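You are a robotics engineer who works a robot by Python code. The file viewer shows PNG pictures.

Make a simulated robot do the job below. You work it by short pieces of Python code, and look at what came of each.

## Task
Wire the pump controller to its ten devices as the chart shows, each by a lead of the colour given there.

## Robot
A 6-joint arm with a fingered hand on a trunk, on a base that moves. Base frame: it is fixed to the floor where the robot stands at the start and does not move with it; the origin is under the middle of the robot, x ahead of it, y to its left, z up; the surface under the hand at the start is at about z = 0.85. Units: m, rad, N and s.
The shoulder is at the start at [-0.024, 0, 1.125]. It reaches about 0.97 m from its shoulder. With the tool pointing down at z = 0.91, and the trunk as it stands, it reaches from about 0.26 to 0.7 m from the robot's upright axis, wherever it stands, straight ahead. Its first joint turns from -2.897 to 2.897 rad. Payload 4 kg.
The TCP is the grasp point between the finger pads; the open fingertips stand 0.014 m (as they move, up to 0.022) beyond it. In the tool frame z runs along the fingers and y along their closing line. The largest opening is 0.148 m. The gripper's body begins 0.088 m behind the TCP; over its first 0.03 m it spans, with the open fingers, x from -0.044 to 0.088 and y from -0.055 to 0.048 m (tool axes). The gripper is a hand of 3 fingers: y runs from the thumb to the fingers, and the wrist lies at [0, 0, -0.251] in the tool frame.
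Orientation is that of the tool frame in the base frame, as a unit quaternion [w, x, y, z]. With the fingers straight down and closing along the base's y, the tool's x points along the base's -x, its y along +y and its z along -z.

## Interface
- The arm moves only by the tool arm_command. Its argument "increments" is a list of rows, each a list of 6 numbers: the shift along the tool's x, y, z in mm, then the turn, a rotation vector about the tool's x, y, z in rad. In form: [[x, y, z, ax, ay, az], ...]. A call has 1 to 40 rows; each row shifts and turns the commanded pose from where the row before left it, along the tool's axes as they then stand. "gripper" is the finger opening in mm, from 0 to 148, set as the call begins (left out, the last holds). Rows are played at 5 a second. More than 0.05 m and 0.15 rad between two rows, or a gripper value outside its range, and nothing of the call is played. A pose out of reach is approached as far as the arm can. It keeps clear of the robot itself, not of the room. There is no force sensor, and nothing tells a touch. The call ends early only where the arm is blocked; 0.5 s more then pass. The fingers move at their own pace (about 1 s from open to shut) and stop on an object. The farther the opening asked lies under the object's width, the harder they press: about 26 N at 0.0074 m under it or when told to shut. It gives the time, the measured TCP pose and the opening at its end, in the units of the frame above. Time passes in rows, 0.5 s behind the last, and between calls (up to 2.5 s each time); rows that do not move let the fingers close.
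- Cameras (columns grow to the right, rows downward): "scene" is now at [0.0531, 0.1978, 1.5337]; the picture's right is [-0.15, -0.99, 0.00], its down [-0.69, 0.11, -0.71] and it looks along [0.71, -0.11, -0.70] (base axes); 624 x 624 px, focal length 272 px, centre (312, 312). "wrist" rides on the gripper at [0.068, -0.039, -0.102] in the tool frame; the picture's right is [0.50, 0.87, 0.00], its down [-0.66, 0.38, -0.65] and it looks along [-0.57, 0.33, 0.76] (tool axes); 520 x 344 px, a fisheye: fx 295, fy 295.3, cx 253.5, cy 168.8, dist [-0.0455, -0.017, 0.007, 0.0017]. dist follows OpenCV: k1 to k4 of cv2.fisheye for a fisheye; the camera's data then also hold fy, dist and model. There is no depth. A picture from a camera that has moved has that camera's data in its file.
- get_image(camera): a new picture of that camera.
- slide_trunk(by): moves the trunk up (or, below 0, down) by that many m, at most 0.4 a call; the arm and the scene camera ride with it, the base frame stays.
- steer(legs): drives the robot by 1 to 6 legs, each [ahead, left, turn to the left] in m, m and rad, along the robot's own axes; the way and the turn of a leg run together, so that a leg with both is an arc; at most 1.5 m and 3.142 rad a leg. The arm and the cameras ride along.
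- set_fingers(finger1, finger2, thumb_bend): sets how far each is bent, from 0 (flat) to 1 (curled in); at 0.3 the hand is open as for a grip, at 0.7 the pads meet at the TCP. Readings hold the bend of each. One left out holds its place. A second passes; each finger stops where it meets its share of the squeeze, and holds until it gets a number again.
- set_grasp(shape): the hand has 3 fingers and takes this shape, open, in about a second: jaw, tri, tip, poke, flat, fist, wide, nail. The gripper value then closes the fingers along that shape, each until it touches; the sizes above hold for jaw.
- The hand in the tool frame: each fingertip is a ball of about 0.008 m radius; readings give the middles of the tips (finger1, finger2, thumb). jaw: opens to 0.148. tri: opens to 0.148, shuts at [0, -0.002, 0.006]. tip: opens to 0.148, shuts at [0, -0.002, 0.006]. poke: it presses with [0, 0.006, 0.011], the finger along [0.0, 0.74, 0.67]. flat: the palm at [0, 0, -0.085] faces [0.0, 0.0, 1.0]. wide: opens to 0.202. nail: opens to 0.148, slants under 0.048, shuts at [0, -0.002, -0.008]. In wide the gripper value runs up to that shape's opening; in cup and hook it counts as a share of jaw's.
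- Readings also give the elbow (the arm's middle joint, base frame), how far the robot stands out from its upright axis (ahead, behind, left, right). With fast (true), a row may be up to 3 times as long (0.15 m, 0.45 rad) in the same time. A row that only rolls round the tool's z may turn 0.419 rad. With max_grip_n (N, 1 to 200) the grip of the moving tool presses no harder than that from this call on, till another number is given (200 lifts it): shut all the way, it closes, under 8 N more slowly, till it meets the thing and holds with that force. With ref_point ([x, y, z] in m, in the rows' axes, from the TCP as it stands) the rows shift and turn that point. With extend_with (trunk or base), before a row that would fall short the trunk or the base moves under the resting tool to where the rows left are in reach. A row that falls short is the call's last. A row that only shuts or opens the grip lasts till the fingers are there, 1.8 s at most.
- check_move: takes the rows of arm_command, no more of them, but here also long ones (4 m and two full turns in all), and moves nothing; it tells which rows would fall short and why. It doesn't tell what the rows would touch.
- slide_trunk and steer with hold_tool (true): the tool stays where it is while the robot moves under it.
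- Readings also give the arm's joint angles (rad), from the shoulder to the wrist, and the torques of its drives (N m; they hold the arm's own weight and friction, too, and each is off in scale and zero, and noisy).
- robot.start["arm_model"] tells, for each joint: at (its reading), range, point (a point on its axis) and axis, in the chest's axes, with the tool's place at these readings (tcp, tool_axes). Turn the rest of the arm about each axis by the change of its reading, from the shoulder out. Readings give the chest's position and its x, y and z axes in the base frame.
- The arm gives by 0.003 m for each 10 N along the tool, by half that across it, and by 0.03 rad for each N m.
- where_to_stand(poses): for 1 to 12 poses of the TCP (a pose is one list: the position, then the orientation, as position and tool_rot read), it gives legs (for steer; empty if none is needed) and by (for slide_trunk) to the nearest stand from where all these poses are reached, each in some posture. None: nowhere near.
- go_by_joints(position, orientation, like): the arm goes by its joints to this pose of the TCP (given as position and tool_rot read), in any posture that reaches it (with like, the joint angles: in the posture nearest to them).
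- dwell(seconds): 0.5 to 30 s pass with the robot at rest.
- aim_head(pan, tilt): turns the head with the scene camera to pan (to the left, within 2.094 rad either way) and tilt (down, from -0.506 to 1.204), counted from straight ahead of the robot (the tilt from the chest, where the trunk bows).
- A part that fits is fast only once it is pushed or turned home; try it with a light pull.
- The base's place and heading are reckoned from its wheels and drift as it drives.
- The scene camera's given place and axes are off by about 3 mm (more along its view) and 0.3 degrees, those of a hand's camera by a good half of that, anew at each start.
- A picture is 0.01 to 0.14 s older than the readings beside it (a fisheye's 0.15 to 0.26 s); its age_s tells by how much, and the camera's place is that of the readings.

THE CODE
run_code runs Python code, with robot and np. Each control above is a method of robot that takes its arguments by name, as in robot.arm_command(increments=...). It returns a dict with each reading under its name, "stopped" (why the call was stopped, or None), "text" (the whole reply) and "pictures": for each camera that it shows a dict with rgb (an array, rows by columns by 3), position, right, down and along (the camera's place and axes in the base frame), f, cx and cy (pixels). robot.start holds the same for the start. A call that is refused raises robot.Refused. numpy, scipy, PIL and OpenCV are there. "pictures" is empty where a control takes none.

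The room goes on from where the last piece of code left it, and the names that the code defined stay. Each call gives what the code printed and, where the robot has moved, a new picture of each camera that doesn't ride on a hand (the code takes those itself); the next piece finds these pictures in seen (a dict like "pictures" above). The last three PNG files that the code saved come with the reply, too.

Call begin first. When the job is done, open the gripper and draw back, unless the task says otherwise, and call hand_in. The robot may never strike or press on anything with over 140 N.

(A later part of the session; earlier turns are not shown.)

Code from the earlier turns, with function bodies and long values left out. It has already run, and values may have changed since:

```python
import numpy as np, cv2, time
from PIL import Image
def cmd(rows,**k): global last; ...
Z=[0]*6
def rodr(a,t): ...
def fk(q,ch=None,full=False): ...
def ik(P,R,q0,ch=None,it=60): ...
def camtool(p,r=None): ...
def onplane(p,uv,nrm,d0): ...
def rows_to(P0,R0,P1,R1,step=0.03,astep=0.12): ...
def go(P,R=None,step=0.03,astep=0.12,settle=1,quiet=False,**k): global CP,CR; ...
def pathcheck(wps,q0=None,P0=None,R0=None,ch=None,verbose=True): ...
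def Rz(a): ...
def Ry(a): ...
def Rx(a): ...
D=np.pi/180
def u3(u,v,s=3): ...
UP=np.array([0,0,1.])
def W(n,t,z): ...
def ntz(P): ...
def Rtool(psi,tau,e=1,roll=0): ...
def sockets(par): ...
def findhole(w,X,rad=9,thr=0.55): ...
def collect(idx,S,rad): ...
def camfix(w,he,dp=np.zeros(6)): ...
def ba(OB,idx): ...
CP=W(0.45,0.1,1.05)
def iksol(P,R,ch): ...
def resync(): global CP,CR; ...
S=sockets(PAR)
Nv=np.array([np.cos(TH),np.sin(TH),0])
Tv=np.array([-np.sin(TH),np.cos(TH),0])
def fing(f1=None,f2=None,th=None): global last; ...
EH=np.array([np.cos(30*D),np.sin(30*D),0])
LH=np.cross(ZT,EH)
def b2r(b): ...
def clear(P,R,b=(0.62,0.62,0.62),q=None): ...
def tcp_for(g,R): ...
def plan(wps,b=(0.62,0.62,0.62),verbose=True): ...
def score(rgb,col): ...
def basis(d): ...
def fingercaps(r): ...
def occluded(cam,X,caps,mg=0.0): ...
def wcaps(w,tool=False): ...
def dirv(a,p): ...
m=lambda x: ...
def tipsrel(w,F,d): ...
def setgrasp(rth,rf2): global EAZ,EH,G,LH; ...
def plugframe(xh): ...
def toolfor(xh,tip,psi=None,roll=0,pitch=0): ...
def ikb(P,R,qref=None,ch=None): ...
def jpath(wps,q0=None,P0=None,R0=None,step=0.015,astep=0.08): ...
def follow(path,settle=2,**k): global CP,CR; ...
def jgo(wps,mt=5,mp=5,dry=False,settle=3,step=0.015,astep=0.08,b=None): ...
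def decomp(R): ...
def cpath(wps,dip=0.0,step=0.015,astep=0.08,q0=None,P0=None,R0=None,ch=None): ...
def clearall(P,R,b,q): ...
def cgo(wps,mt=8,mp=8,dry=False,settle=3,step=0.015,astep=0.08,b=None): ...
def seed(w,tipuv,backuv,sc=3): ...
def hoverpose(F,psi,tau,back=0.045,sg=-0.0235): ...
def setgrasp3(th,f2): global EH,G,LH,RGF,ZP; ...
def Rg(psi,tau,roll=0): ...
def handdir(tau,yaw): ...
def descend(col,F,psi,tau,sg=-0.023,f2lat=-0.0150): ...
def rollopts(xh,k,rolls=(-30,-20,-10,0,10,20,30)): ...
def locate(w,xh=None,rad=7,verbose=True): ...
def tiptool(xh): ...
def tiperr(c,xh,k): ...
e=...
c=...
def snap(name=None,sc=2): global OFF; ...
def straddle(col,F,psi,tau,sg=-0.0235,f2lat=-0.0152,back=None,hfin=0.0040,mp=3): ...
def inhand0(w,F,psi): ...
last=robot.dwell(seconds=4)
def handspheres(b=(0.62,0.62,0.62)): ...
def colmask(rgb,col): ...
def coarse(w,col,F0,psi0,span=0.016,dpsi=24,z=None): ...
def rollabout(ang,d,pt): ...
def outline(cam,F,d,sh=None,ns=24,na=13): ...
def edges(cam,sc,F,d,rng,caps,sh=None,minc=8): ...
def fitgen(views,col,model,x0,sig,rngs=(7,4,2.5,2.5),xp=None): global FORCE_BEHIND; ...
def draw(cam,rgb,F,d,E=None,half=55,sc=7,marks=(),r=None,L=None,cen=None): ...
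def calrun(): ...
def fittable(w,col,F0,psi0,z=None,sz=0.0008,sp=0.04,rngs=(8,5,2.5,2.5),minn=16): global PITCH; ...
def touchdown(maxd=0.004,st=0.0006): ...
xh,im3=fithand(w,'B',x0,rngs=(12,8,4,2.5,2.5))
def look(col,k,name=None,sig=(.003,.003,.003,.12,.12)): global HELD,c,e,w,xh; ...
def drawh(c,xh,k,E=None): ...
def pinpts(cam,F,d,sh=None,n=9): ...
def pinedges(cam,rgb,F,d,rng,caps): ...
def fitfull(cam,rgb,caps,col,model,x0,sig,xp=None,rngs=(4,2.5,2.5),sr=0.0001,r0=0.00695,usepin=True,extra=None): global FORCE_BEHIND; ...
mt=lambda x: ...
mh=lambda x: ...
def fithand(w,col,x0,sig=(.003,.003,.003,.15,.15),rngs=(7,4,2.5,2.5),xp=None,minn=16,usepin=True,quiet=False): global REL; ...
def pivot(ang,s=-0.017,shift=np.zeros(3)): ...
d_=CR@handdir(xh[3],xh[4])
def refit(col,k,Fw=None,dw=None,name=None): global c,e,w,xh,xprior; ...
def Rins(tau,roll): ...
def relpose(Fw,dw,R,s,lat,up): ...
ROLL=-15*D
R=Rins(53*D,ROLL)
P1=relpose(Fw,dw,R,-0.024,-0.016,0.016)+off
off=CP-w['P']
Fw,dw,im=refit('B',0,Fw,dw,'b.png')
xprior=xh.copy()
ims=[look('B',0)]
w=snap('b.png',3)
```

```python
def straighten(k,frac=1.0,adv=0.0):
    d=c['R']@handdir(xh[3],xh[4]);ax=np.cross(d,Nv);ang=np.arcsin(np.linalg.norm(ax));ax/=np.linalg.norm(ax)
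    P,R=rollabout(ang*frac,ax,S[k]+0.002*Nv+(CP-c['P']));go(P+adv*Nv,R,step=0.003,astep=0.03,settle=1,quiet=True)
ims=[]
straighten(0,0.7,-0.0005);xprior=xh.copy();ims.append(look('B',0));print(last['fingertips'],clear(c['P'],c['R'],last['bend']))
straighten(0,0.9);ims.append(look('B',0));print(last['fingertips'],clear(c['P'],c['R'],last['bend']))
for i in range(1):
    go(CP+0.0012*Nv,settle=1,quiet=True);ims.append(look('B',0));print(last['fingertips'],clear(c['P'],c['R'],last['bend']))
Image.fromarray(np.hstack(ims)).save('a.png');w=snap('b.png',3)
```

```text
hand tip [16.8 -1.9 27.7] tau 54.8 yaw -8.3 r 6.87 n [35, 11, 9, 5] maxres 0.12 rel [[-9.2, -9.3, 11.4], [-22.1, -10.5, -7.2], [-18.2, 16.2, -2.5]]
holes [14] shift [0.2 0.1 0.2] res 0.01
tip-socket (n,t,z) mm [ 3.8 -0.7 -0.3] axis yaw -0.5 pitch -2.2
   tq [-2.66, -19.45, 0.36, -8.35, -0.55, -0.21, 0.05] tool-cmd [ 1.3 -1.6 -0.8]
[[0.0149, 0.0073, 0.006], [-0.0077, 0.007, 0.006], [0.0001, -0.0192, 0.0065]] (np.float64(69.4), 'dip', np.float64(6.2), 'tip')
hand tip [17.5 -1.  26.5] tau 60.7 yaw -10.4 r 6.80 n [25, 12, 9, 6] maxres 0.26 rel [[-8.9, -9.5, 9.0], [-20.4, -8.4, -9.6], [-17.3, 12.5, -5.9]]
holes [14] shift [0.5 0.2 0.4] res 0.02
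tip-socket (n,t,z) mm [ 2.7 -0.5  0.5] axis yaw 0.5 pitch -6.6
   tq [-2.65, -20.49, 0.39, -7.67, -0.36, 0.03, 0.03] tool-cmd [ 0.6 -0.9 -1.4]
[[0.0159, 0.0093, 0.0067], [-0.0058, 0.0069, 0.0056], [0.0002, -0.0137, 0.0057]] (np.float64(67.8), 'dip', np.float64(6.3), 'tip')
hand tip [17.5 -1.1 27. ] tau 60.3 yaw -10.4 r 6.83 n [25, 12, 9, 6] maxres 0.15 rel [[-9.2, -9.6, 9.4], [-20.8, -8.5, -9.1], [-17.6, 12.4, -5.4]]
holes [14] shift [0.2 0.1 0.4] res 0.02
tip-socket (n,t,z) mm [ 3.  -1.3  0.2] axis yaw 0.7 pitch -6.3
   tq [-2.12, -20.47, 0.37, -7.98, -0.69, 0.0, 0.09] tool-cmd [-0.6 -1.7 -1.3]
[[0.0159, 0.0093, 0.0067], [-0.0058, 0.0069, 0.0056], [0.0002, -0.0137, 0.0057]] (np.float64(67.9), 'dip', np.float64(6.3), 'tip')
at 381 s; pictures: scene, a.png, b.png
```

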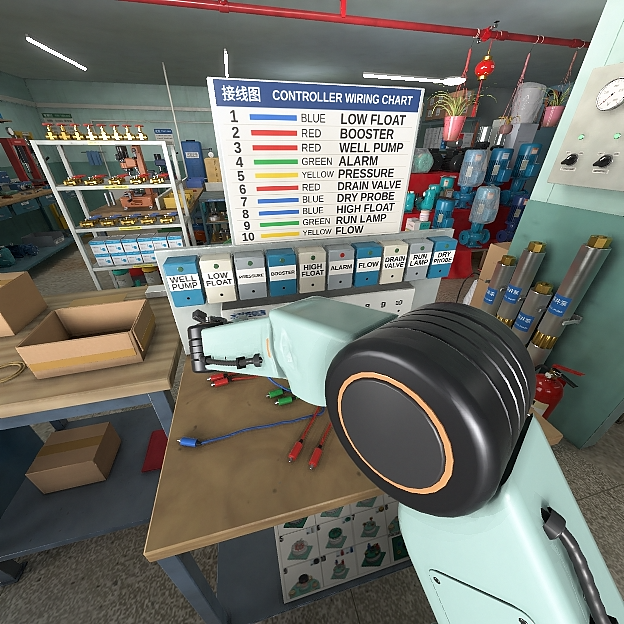

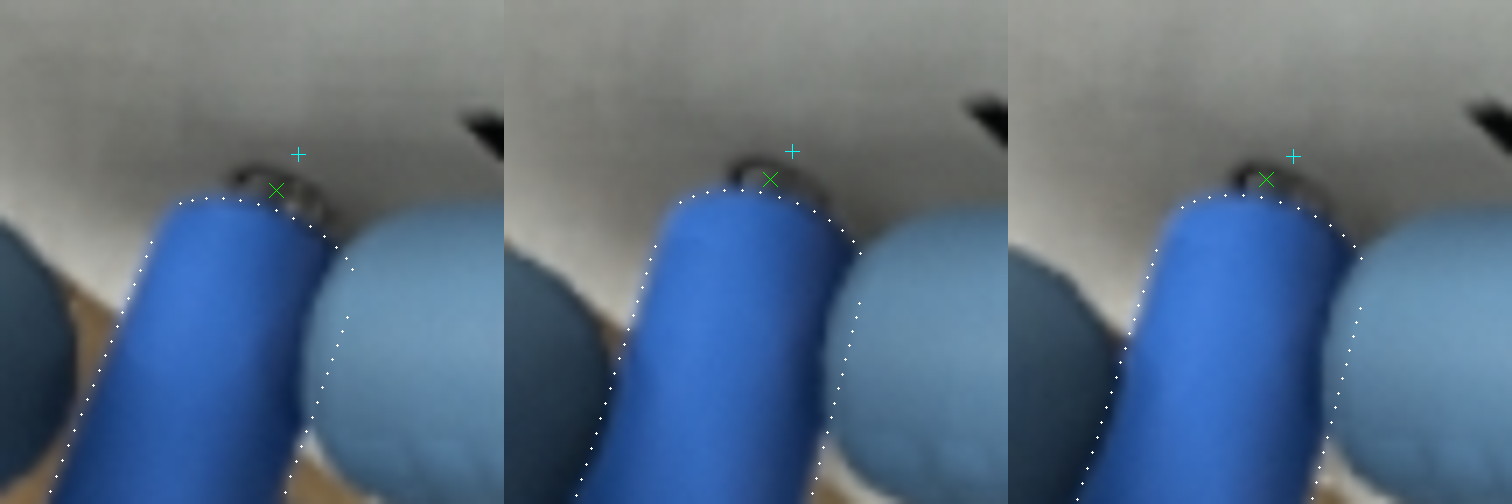

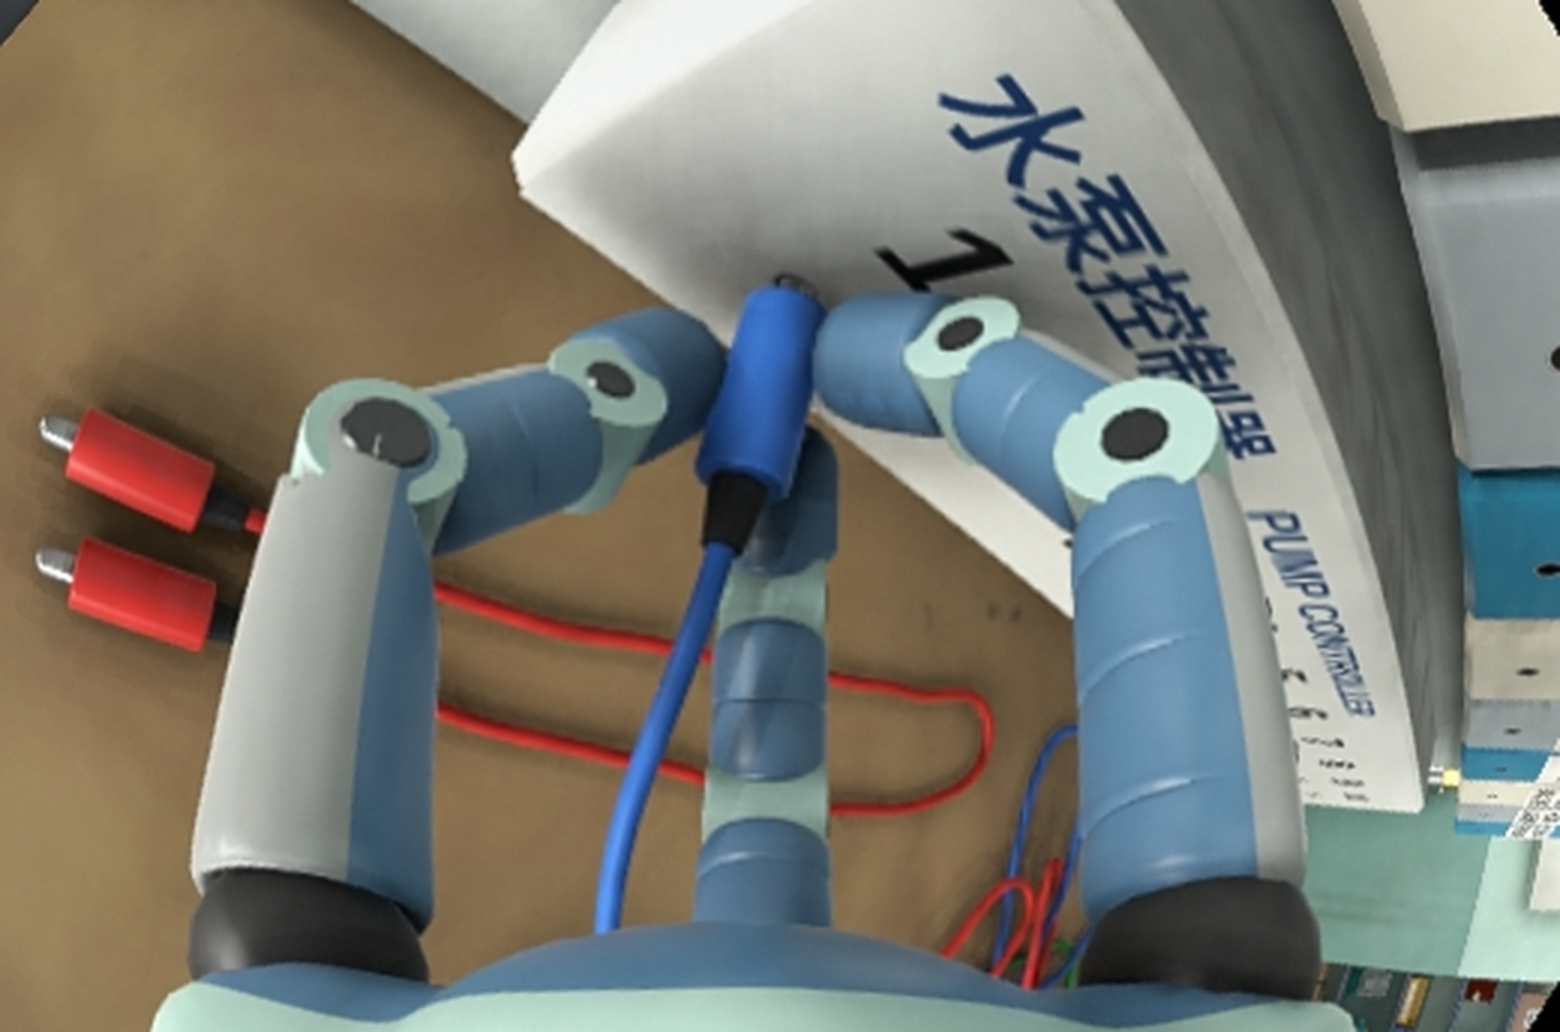

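```python
ims=[];xprior=xh.copy()
go(CP-0.0015*UP+0.0005*Nv,settle=1,quiet=True);ims.append(look('B',0));print(last['fingertips'],clear(c['P'],c['R'],last['bend']))
for i in range(3):
    go(CP+0.0012*Nv,settle=1,quiet=True);ims.append(look('B',0));print(last['fingertips'],clear(c['P'],c['R'],last['bend']))
Image.fromarray(np.hstack(ims[1:])).save('a.png');w=snap('b.png',3)
```

```text
hand tip [17.8 -1.5 25.8] tau 60.8 yaw -10.5 r 6.78 n [27, 12, 9, 6] maxres 0.2 rel [[-8.4, -10.0, 8.4], [-19.9, -8.9, -10.2], [-16.7, 12.0, -6.5]]
holes [14] shift [-0.1  0.   0.8] res 0.04
tip-socket (n,t,z) mm [2.6 0.  0.5] axis yaw 0.6 pitch -6.6
   tq [-1.99, -19.96, 0.16, -7.66, -0.62, -0.08, 0.06] tool-cmd [-0.7 -0.9 -0.4]
[[0.0159, 0.0093, 0.0067], [-0.0058, 0.0069, 0.0056], [0.0002, -0.0137, 0.0057]] (np.float64(67.2), 'dip', np.float64(5.9), 'tip')
hand tip [17.3 -1.8 25.5] tau 55.1 yaw -8.6 r 6.90 n [36, 11, 9] maxres 0.01 rel [[-9.1, -10.4, 9.7], [-19.6, -9.6, -7.6], [-16.4, 16.2, -4.3]]
holes [14] shift [0.1 0.  0.3] res 0.02
tip-socket (n,t,z) mm [ 3.9 -0.8 -0.7] axis yaw 0.1 pitch -0.8
   tq [-2.42, -19.62, 0.59, -7.94, -0.38, -0.2, -0.01] tool-cmd [-0.1 -2.  -1.2]
[[0.0142, 0.0086, 0.0049], [-0.0059, 0.0065, 0.0061], [0.0002, -0.019, 0.0067]] (np.float64(66.4), 'dip', np.float64(5.9), 'tip')
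hand tip [16.9 -0.8 24.1] tau 57.5 yaw -12.6 r 6.79 n [29, 10, 9, 5] maxres 0.23 rel [[-5.7, -10.0, 9.3], [-18.3, -8.3, -9.5], [-15.7, 13.3, -4.3]]
holes [14] shift [ 0.3  0.1 -0. ] res 0.01
tip-socket (n,t,z) mm [ 3.6 -0.9  0.1] axis yaw 3.4 pitch -3.9
   tq [-2.21, -20.16, 0.29, -8.38, -0.45, -0.14, 0.0] tool-cmd [-0.2 -1.2 -1.4]
[[0.0164, 0.0104, 0.0072], [-0.0062, 0.008, 0.0065], [0.0003, -0.0133, 0.0044]] (np.float64(65.6), 'dip', np.float64(3.0), 'tip')
hand tip [16.2 -2.6 21.1] tau 51.2 yaw -5.9 r 6.92 n [4, 10, 5] maxres 0.08 rel [[-3.7, -10.8, 7.6], [-14.8, -11.3, -7.1], [-12.6, 13.1, -3.8]]
holes [14] shift [-0.1 -0.   0.2] res 0.01
tip-socket (n,t,z) mm [2.5 1.4 1.1] axis yaw -1.6 pitch 3.8
   tq [-2.95, -19.57, 0.19, -7.63, -0.43, -0.27, 0.07] tool-cmd [ 0.4 -0.9 -0.8]
[[0.0132, 0.0074, 0.0058], [-0.0052, 0.0063, 0.0062], [0.0008, -0.0176, 0.0068]] (np.float64(66.8), 'dip', np.float64(3.0), 'tip')
at 384 s; pictures: scene, a.png, b.png
```

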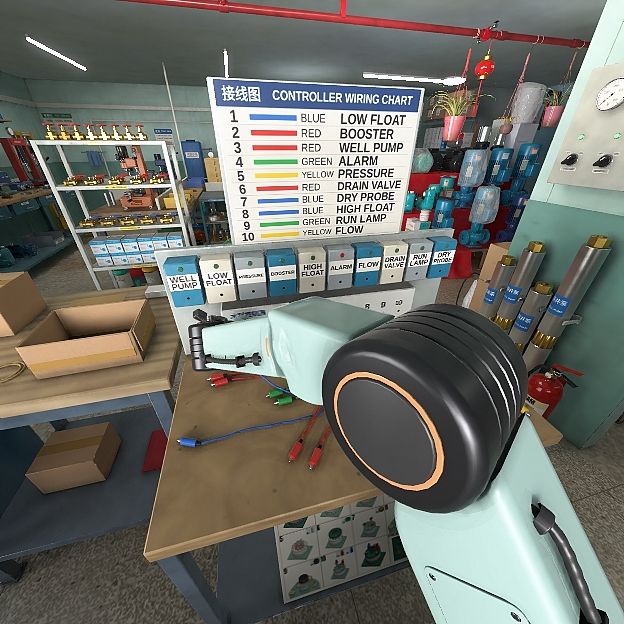

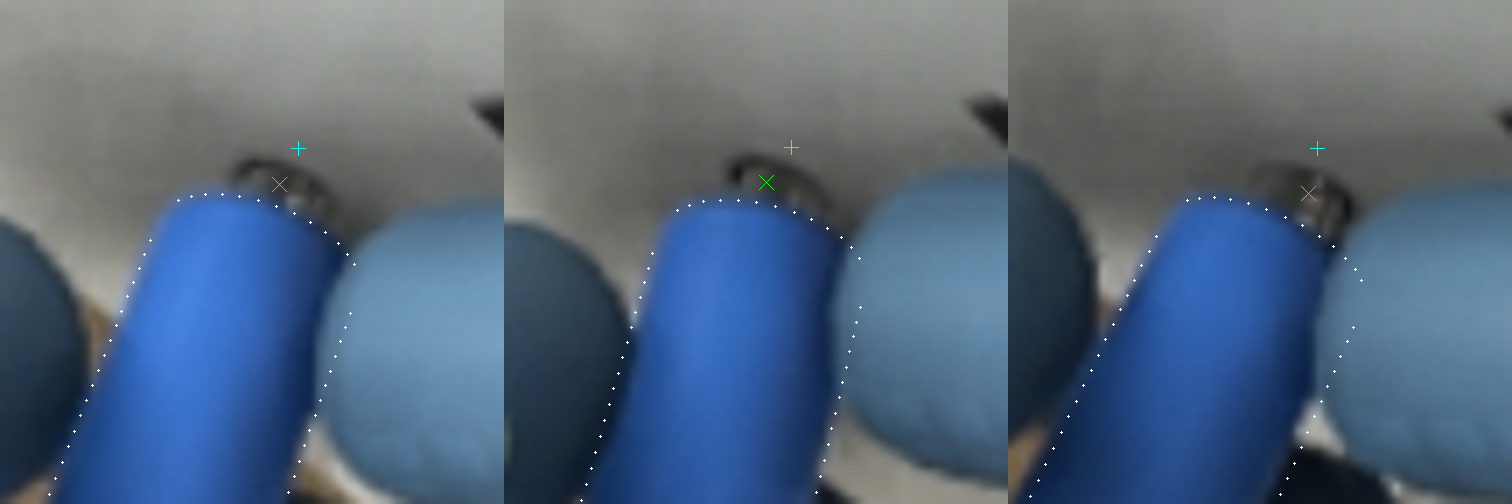

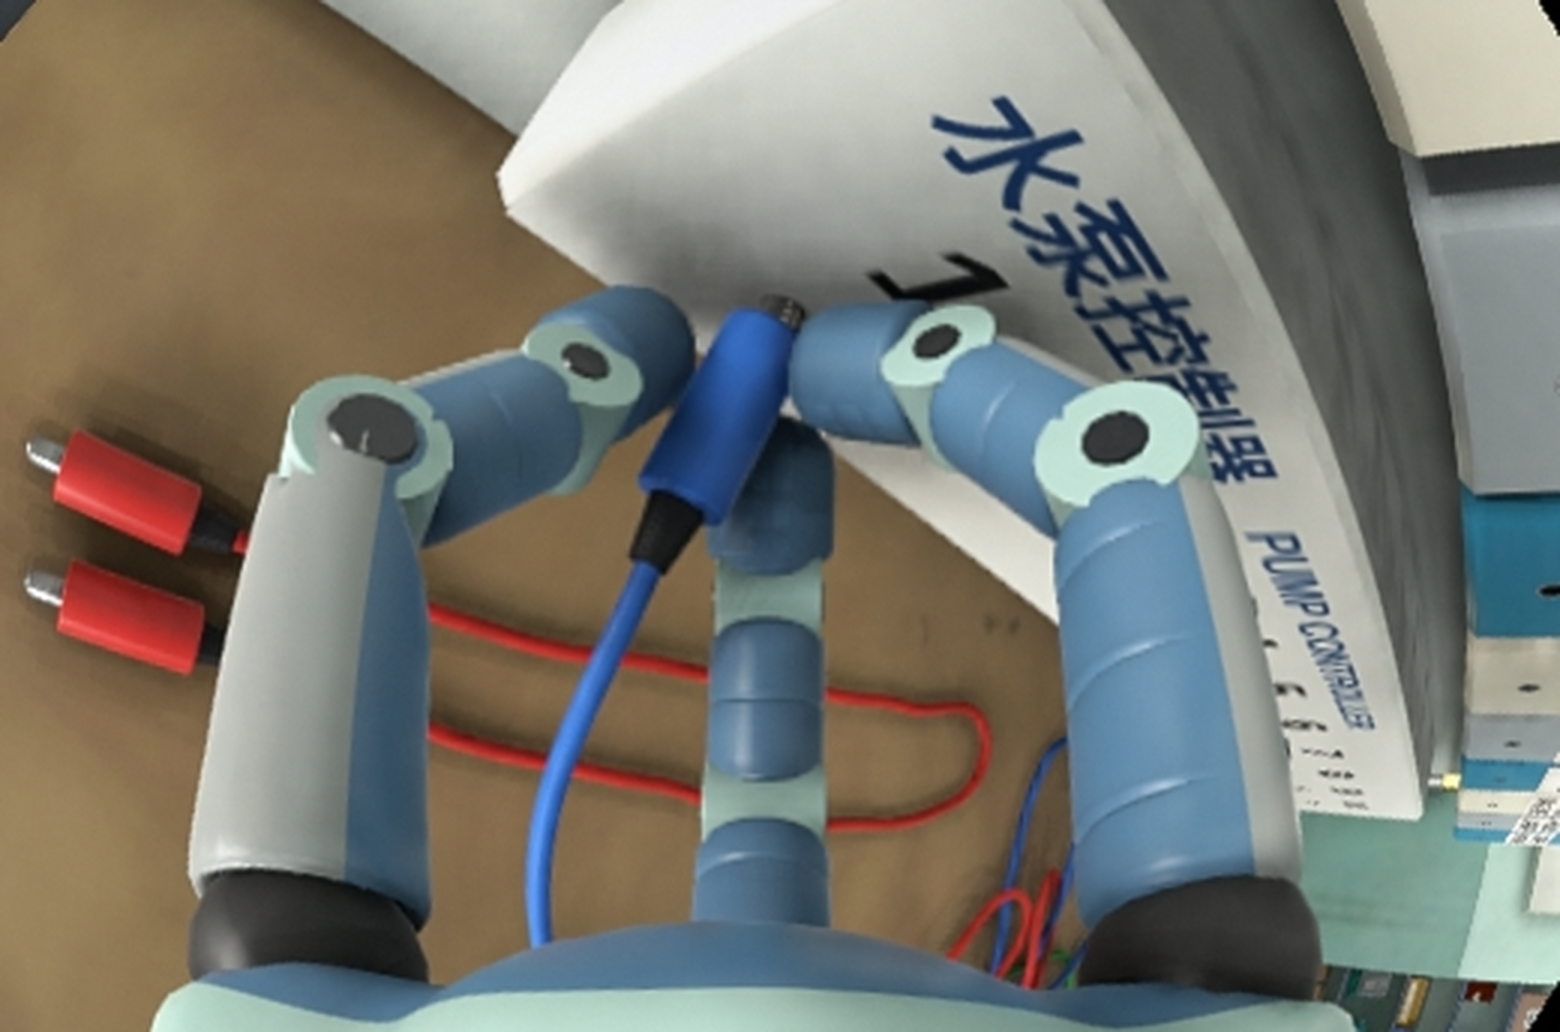

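```python
for i in range(4):
    cmd([Z],max_grip_n=30);print(last['time_s'],last['bend'],np.round(np.array(last['fingertips'])*1000,1).tolist(),last['joint torques'])
im=look('B',0);Image.fromarray(im).save('a.png');w=snap('b.png',3)
```

```text
385.1 [0.64, 0.7, 0.66] [[16.2, 9.2, 6.6], [-7.0, 7.0, 6.1], [-0.4, -13.3, 5.4]] [-2.47, -20.15, 0.44, -7.8, -0.66, -0.13, 0.07]
385.8 [0.65, 0.7, 0.63] [[15.6, 9.0, 4.2], [-5.5, 5.7, 6.7], [-0.1, -17.5, 4.6]] [-2.54, -19.81, 0.37, -8.09, -0.38, -0.12, 0.0]
386.5 [0.65, 0.7, 0.67] [[13.7, 9.2, 7.4], [-5.5, 5.7, 6.7], [-0.1, -16.4, 6.9]] [-2.92, -19.09, 0.33, -6.94, -0.47, -0.15, 0.09]
386.8 [0.65, 0.7, 0.66] [[13.7, 9.2, 7.4], [-5.5, 5.7, 6.7], [0.1, -15.7, 6.4]] [-2.62, -18.62, 0.42, -7.81, -0.32, -0.25, 0.04]
hand tip [15.2 -1.4 22.3] tau 57.2 yaw -6.9 r 6.81 n [30, 10, 9, 6] maxres 0.13 rel [[-3.4, -10.9, 7.5], [-14.5, -9.0, -8.5], [-13.0, 12.7, -5.0]]
holes [0, 14] shift [-0.2  1.4  0.9] res 0.12
tip-socket (n,t,z) mm [ 2.4  0.8 -0.2] axis yaw -2.1 pitch -2.3
   tq [-2.62, -18.62, 0.42, -7.81, -0.32, -0.25, 0.04] tool-cmd [-0.1  0.1 -1. ]
at 387 s; pictures: scene, a.png, b.png
```

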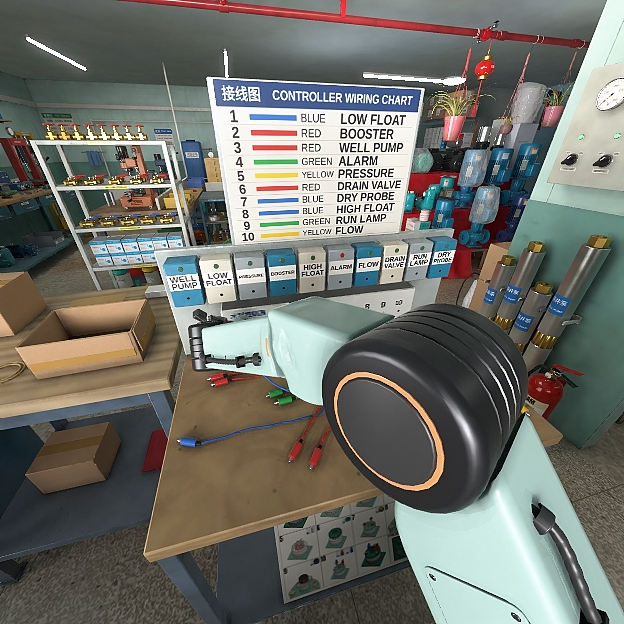

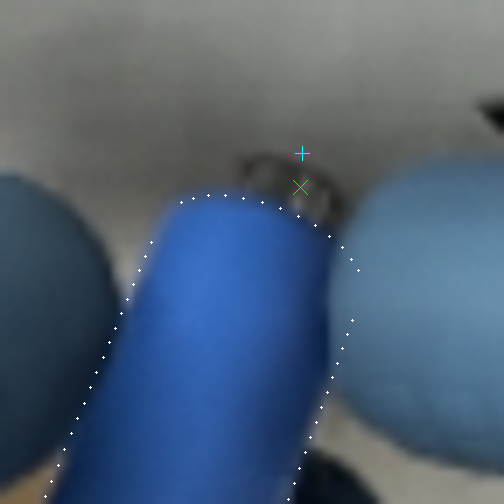

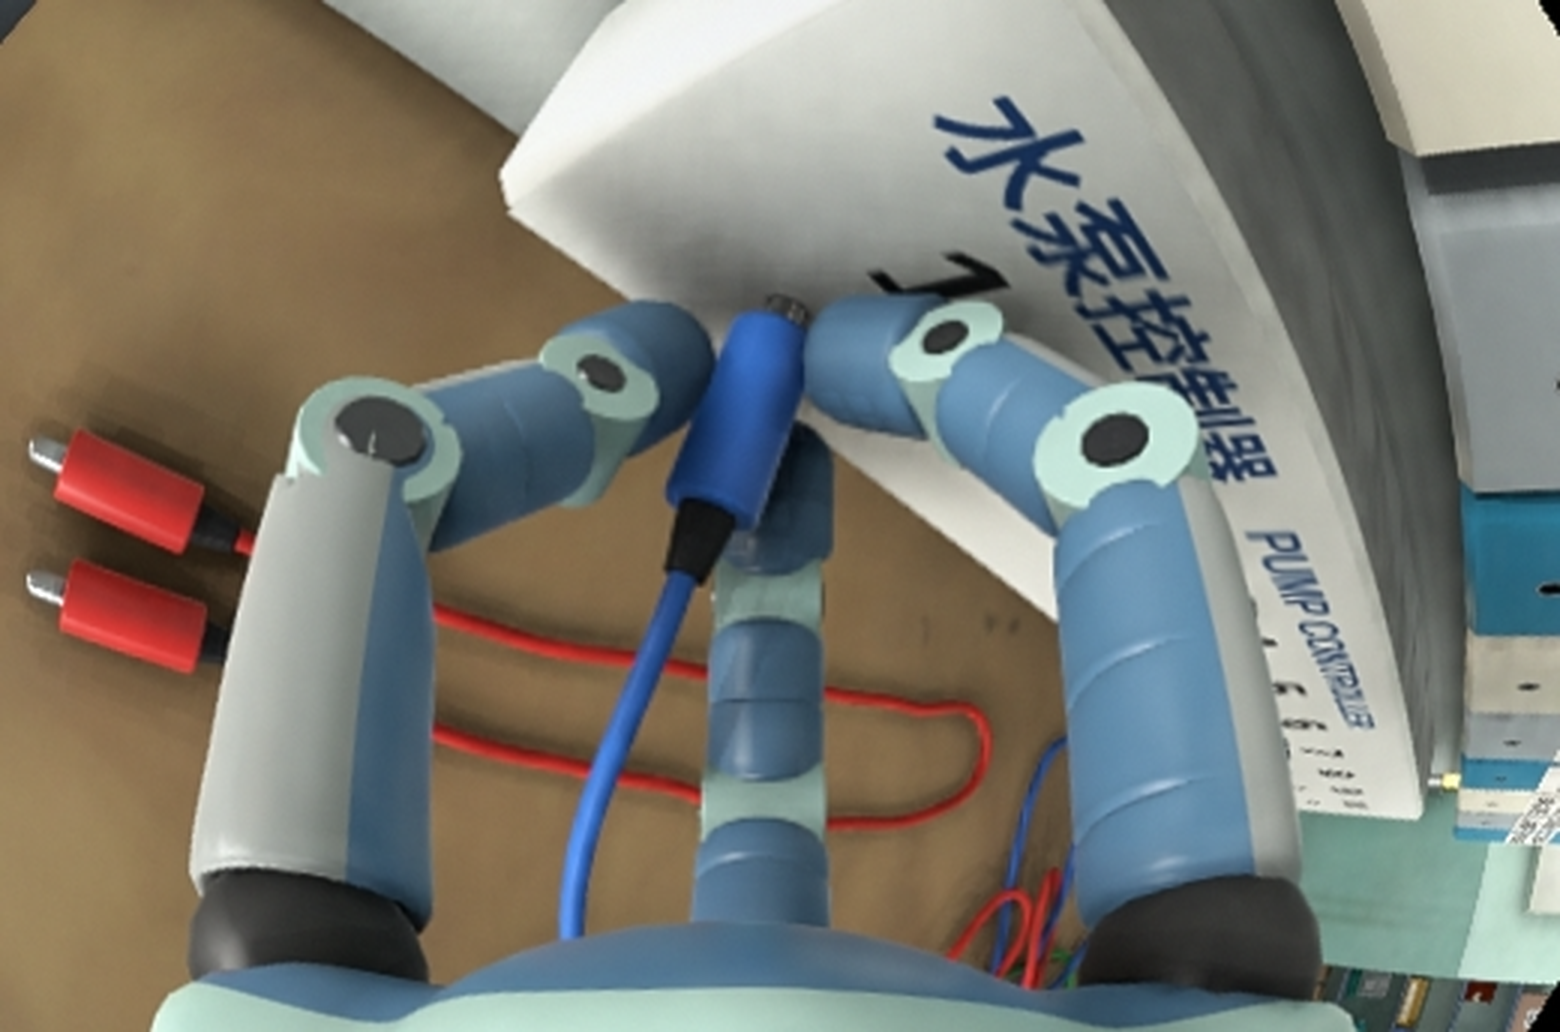

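```python
fing(None,None,0.645)
for i in range(2):
    cmd([Z]);print(last['time_s'],last['bend'],np.round(np.array(last['fingertips'])*1000,1).tolist(),last['joint torques'])
ims=[look('B',0)]
go(CP+0.002*Nv,settle=1,quiet=True);ims.append(look('B',0));print(last['fingertips'],clear(c['P'],c['R'],last['bend']))
Image.fromarray(np.hstack(ims)).save('a.png');w=snap('b.png',3)
```

```text
bend [0.65, 0.7, 0.64] gap 0.0172 tips [[15.0, 8.6, 7.9], [-5.5, 5.7, 6.7], [0.4, -19.9, 7.0]] 
388.8 [0.66, 0.7, 0.64] [[14.5, 7.6, 4.0], [-5.5, 5.7, 6.7], [0.4, -19.9, 7.0]] [-2.87, -19.86, 0.5, -7.56, -0.5, -0.13, 0.04]
389.5 [0.65, 0.7, 0.64] [[15.4, 9.0, 5.7], [-5.5, 5.7, 6.7], [0.4, -19.9, 7.0]] [-2.3, -19.77, 0.58, -8.12, -0.39, -0.17, 0.06]
hand tip [15.2 -1.1 21.6] tau 53.3 yaw -1.6 r 6.77 n [44, 10, 9, 6] maxres 0.18 rel [[-1.8, -11.5, 10.1], [-13.6, -10.9, -7.4], [-13.9, 15.2, -4.2]]
holes [14] shift [0.  0.  0.1] res 0.0
tip-socket (n,t,z) mm [ 2.5 -0.5  0. ] axis yaw -6.2 pitch 2.8
   tq [-2.3, -19.77, 0.58, -8.12, -0.39, -0.17, 0.06] tool-cmd [ 0.5 -1.1 -1.3]
hand tip [14.4 -1.5 20.8] tau 52.4 yaw -1.7 r 6.79 n [38, 10, 9, 6] maxres 0.09 rel [[-1.6, -10.6, 9.1], [-12.6, -11.1, -6.9], [-12.7, 15.0, -3.6]]
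holes [14] shift [0.8 0.2 0. ] res 0.04
tip-socket (n,t,z) mm [ 2.8 -0.1 -0. ] axis yaw -5.9 pitch 3.8
   tq [-1.96, -20.01, 0.27, -7.7, -0.62, -0.02, 0.1] tool-cmd [-0.1 -0.9 -1.1]
[[0.0138, 0.0077, 0.0057], [-0.0055, 0.0057, 0.0067], [0.0004, -0.0199, 0.007]] (np.float64(66.5), 'dip', np.float64(1.5), 'tip')
at 390 s; pictures: scene, a.png, b.png
```

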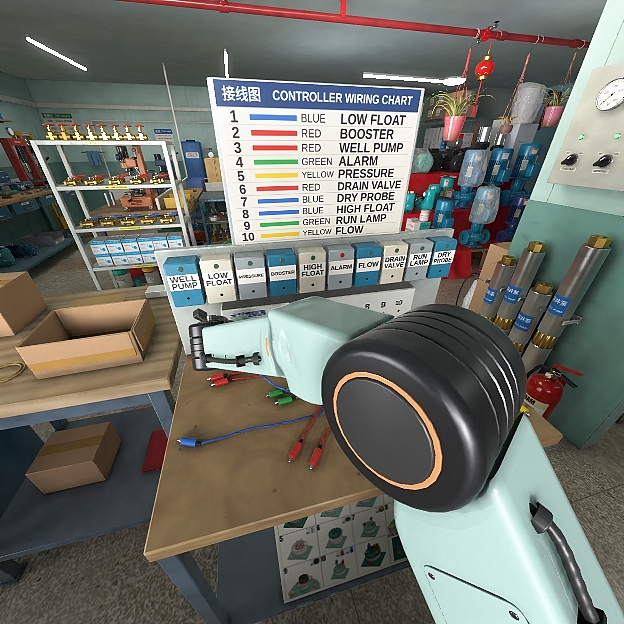

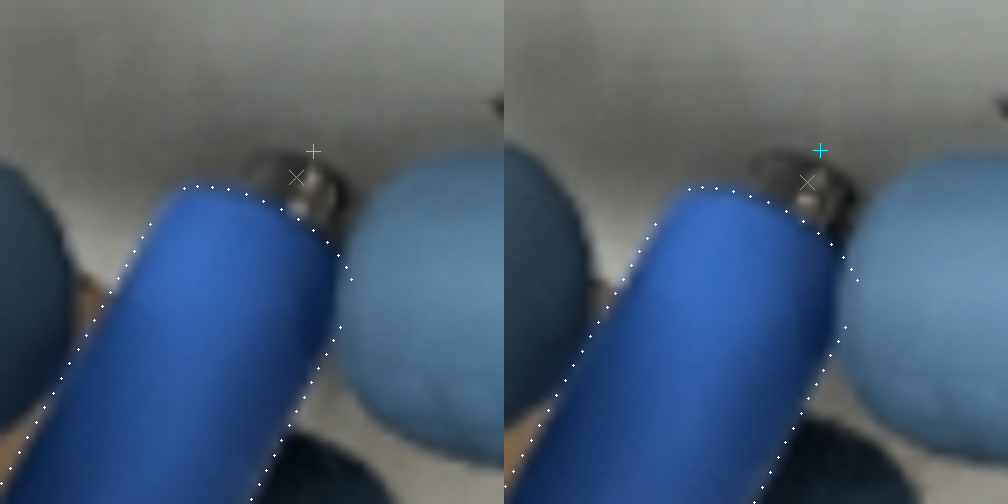

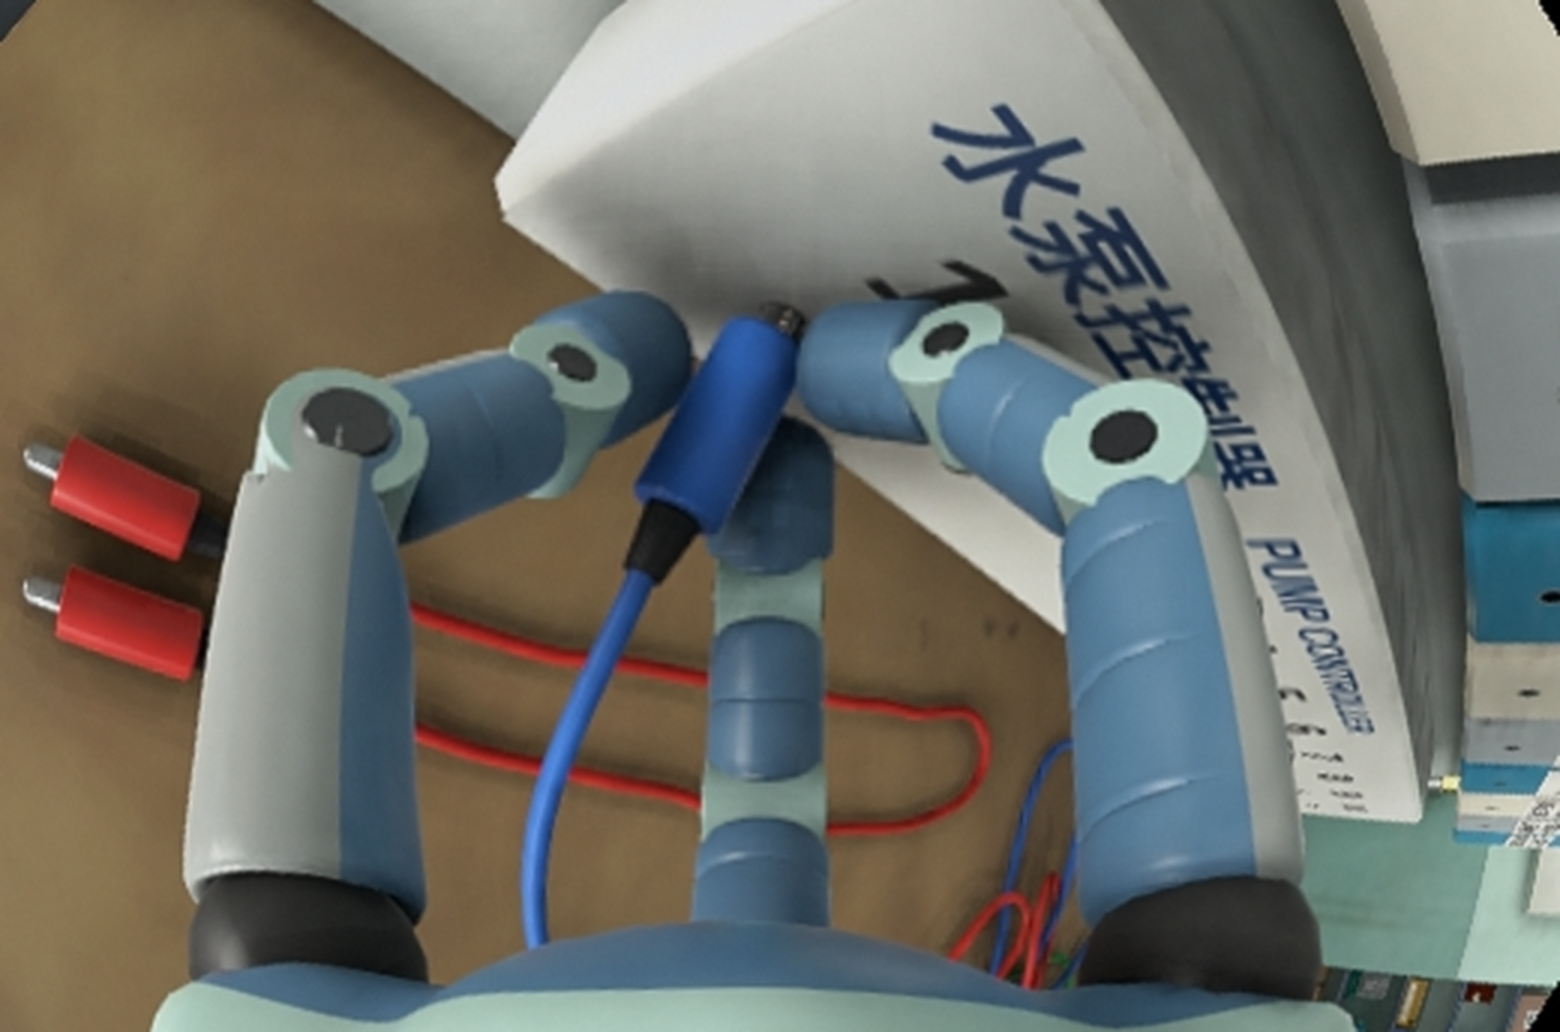

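```python
def lookw(col,k,name=None):
    global Fw,dw
    Fw,dw,im=refit(col,k,Fw,dw,name);print('   tq',last['joint torques'],'tool-cmd',np.round(ntz(c['P']-CP)*1000,1));return im
Fw=w['P']+w['R']@xh[:3];dw=w['R']@handdir(xh[3],xh[4])
go(CP-0.0015*Tv-0.0005*UP,settle=0,quiet=True);ims=[lookw('B',0)]
go(CP-0.003*dw,settle=0,quiet=True);ims.append(lookw('B',0))
go(CP-0.005*dw,step=0.002,settle=0,quiet=True);ims.append(lookw('B',0,'b.png'))
Image.fromarray(np.hstack(ims)).save('a.png')
```

```text
hand tip [15.3 -2.3 19.8] tau 51.6 yaw -2.8 r 6.78 n [43, 11, 9, 6] maxres 0.06 rel [[-1.0, -11.6, 8.9], [-12.0, -11.7, -7.1], [-12.1, 14.7, -4.6]]
holes [14] shift [0.8 0.2 0.2] res 0.03
tip-socket (n,t,z) mm [ 2.9 -1.2  0.4] axis yaw -4.5 pitch 4.2
   tq [-1.66, -21.65, 0.16, -9.04, -1.07, -0.05, 0.05] tool-cmd [ 0.4 -1.6 -1.2]
hand tip [16.2 -2.3 22.3] tau 51.8 yaw -3.8 r 6.81 n [35, 11, 9, 6] maxres 0.1 rel [[-1.7, -12.1, 9.2], [-14.7, -11.7, -6.3], [-16.3, 14.4, -3.4]]
holes [14] shift [-0.1 -0.   0.1] res 0.01
tip-socket (n,t,z) mm [ 2.4 -0.5 -0.1] axis yaw -3.7 pitch 3.8
   tq [-1.51, -20.15, 0.74, -8.32, -0.48, 0.0, 0.05] tool-cmd [ 0.3 -1.  -0.8]
hand tip [19.7 -1.9 24.4] tau 49.1 yaw -4.6 r 6.82 n [35, 12, 9, 6] maxres 0.1 rel [[-5.9, -12.3, 9.0], [-19.0, -11.4, -6.5], [-18.8, 15.0, -3.7]]
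no holes
tip-socket (n,t,z) mm [ 2.1 -0.3 -0.7] axis yaw -2.2 pitch 6.1
   tq [-2.53, -20.19, 0.41, -8.23, -0.31, 0.1, 0.04] tool-cmd [ 1.2 -1.5 -2.6]
at 393 s; pictures: scene, b.png, a.png
```

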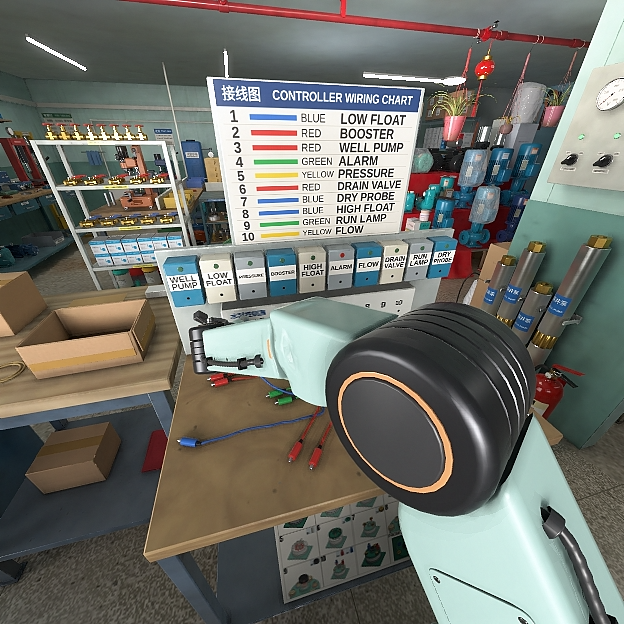

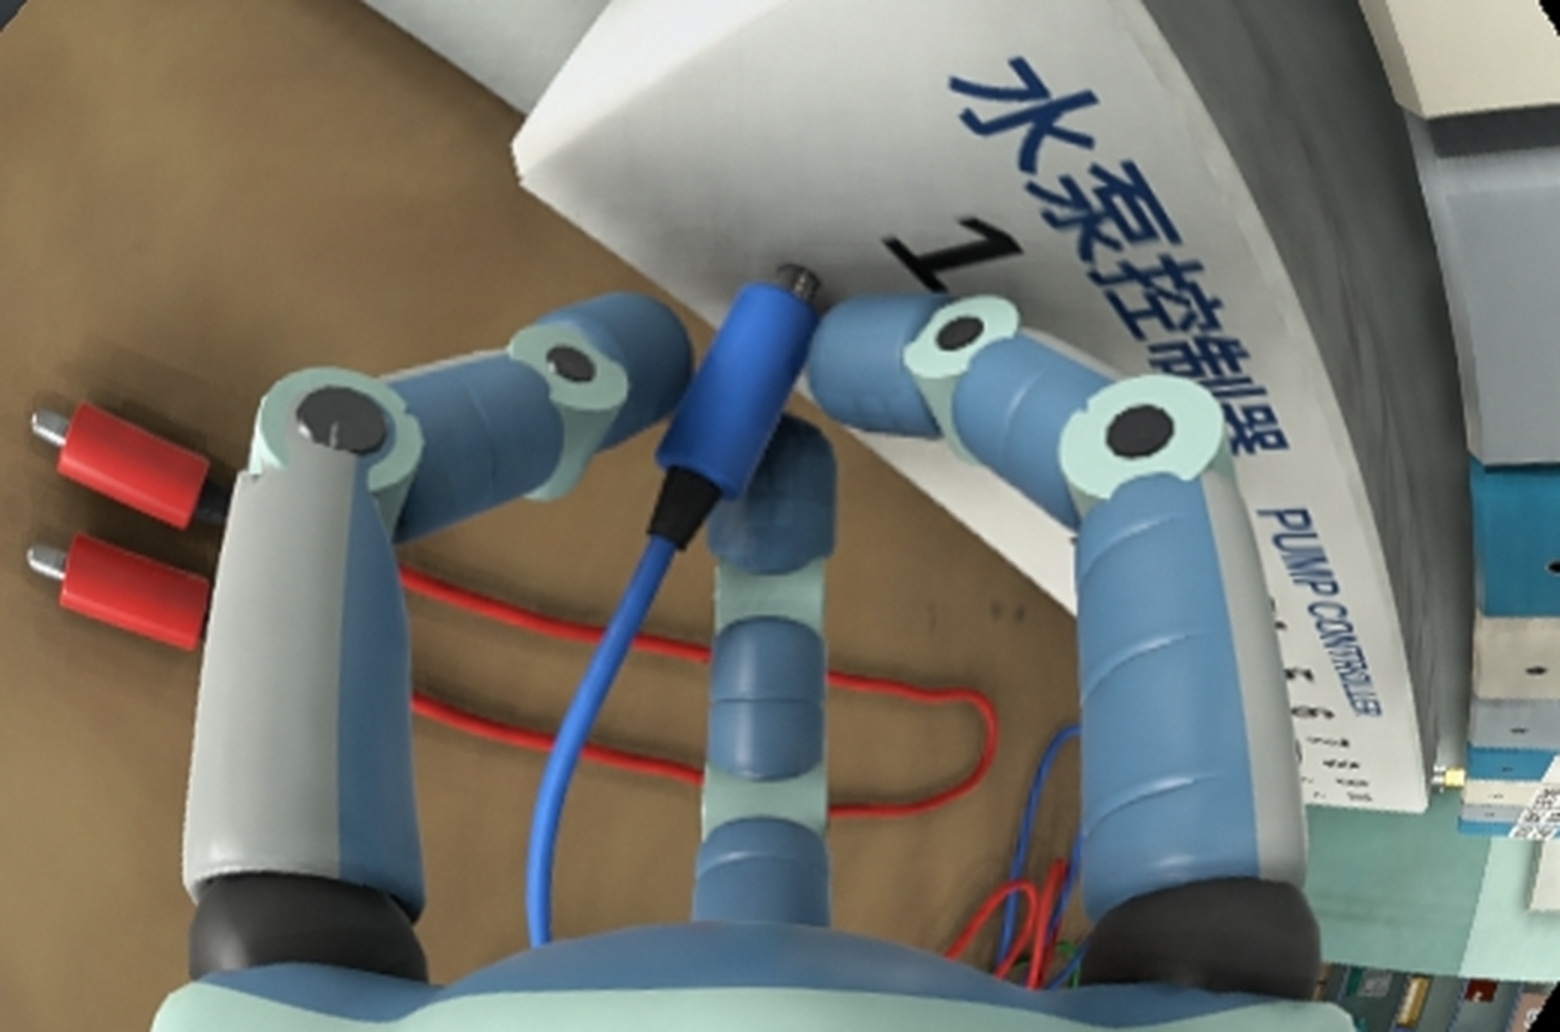

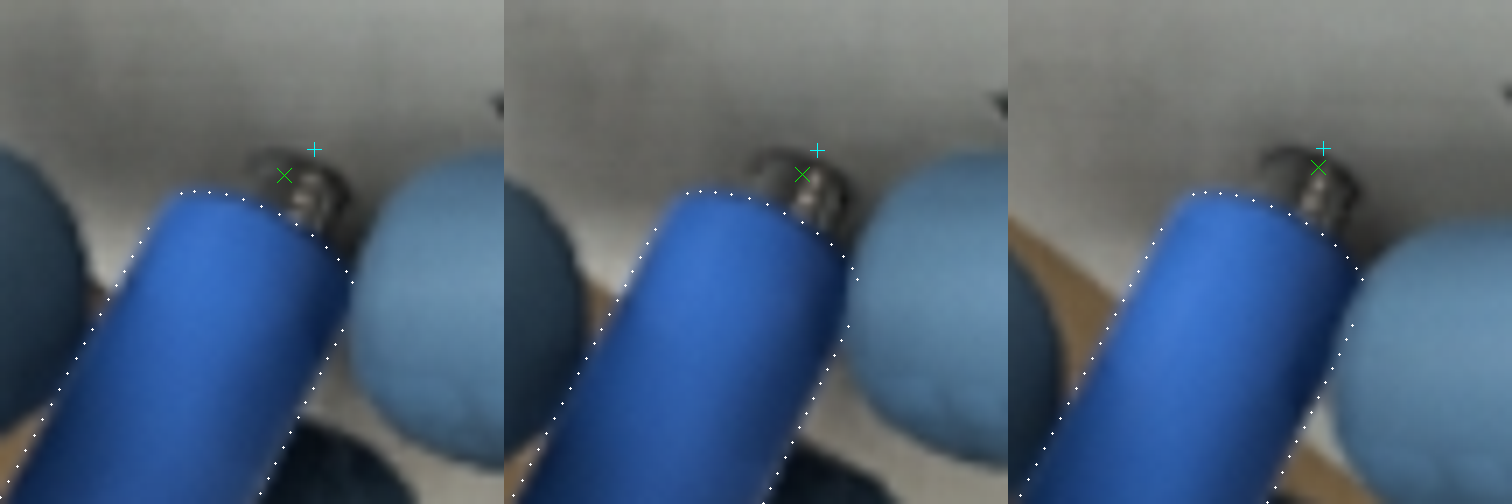

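```python
def lg(): print('  ',last['time_s'],last['bend'],np.round(np.array(last['fingertips'])*1000,1).tolist(),last['joint torques'])
go(CP+0.0015*UP-0.001*Tv,settle=0,quiet=True,max_grip_n=200)
fing(None,None,0.66)
go(CP+0.002*Nv,settle=0,quiet=True);lg();ims=[lookw('B',0)]
go(CP+0.002*Nv,settle=0,quiet=True);lg();ims.append(lookw('B',0,'b.png'))
Image.fromarray(np.hstack(ims)).save('a.png')
```

```text
bend [0.64, 0.69, 0.66] gap 0.0129 tips [[15.3, 9.3, 6.6], [-6.1, 6.8, 5.4], [-0.2, -12.8, 5.3]] 
   395.4 [0.63, 0.7, 0.67] [[15.9, 10.6, 7.1], [-5.4, 6.9, 5.7], [0.1, -14.8, 6.2]] [-1.83, -19.98, 0.29, -8.33, -0.5, 0.09, 0.0]
hand tip [16.8 -1.5 24.8] tau 54.4 yaw -12.6 r 6.88 n [29, 11, 9] maxres 0.1 rel [[-6.1, -11.0, 10.2], [-19.5, -7.6, -6.5], [-15.0, 14.1, -3.5]]
holes [14] shift [0.5 0.1 0. ] res 0.02
tip-socket (n,t,z) mm [ 2.7 -1.4 -0.8] axis yaw 4.2 pitch -0.9
   tq [-1.83, -19.98, 0.29, -8.33, -0.5, 0.09, 0.0] tool-cmd [ 1.1 -0.3 -2. ]
   397.5 [0.66, 0.7, 0.67] [[10.7, 9.8, 7.4], [-5.5, 5.8, 5.3], [0.1, -22.3, 10.0]] [-2.21, -20.17, 0.11, -7.4, -0.52, 0.05, 0.15]
hand tip [16.2 -2.2 22.2] tau 60.9 yaw -23.4 r 6.92 n [9] maxres 0.02 rel [[-8.7, -7.8, 3.2], [-17.4, -2.6, -10.2], [-4.2, 23.3, -9.7]]
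Traceback (most recent call last):
  File "code79", line 5, in <module>
    go(CP+0.002*Nv,settle=0,quiet=True);lg();ims.append(lookw('B',0,'b.png'))
                                                        ~~~~~^^^^^^^^^^^^^^^
  File "code78", line 3, in lookw
    Fw,dw,im=refit(col,k,Fw,dw,name);print('   tq',last['joint torques'],'tool-cmd',np.round(ntz(c['P']-CP)*1000,1));return im
             ~~~~~^^^^^^^^^^^^^^^^^^
  File "code71", line 7, in refit
    xh,im=fithand(w,col,x0,sig=(.004,.004,.004,.15,.15),xp=x0,rngs=(8,5,2.5,2.5))
          ~~~~~~~^^^^^^^^^^^^^^^^^^^^^^^^^^^^^^^^^^^^^^^^^^^^^^^^^^^^^^^^^^^^^^^^
  File "code64", line 9, in fithand
    Image.fromarray(im).save('a.png');Image.fromarray(w['rgb']).resize((1560,1032),Image.LANCZOS).save('b.png');raise RuntimeError('plug not seen in hand')
                                                                                                                ^^^^^^^^^^^^^^^^^^^^^^^^^^^^^^^^^^^^^^^^^^^
RuntimeError: plug not seen in hand
at 398 s; pictures: scene, a.png, b.png
```

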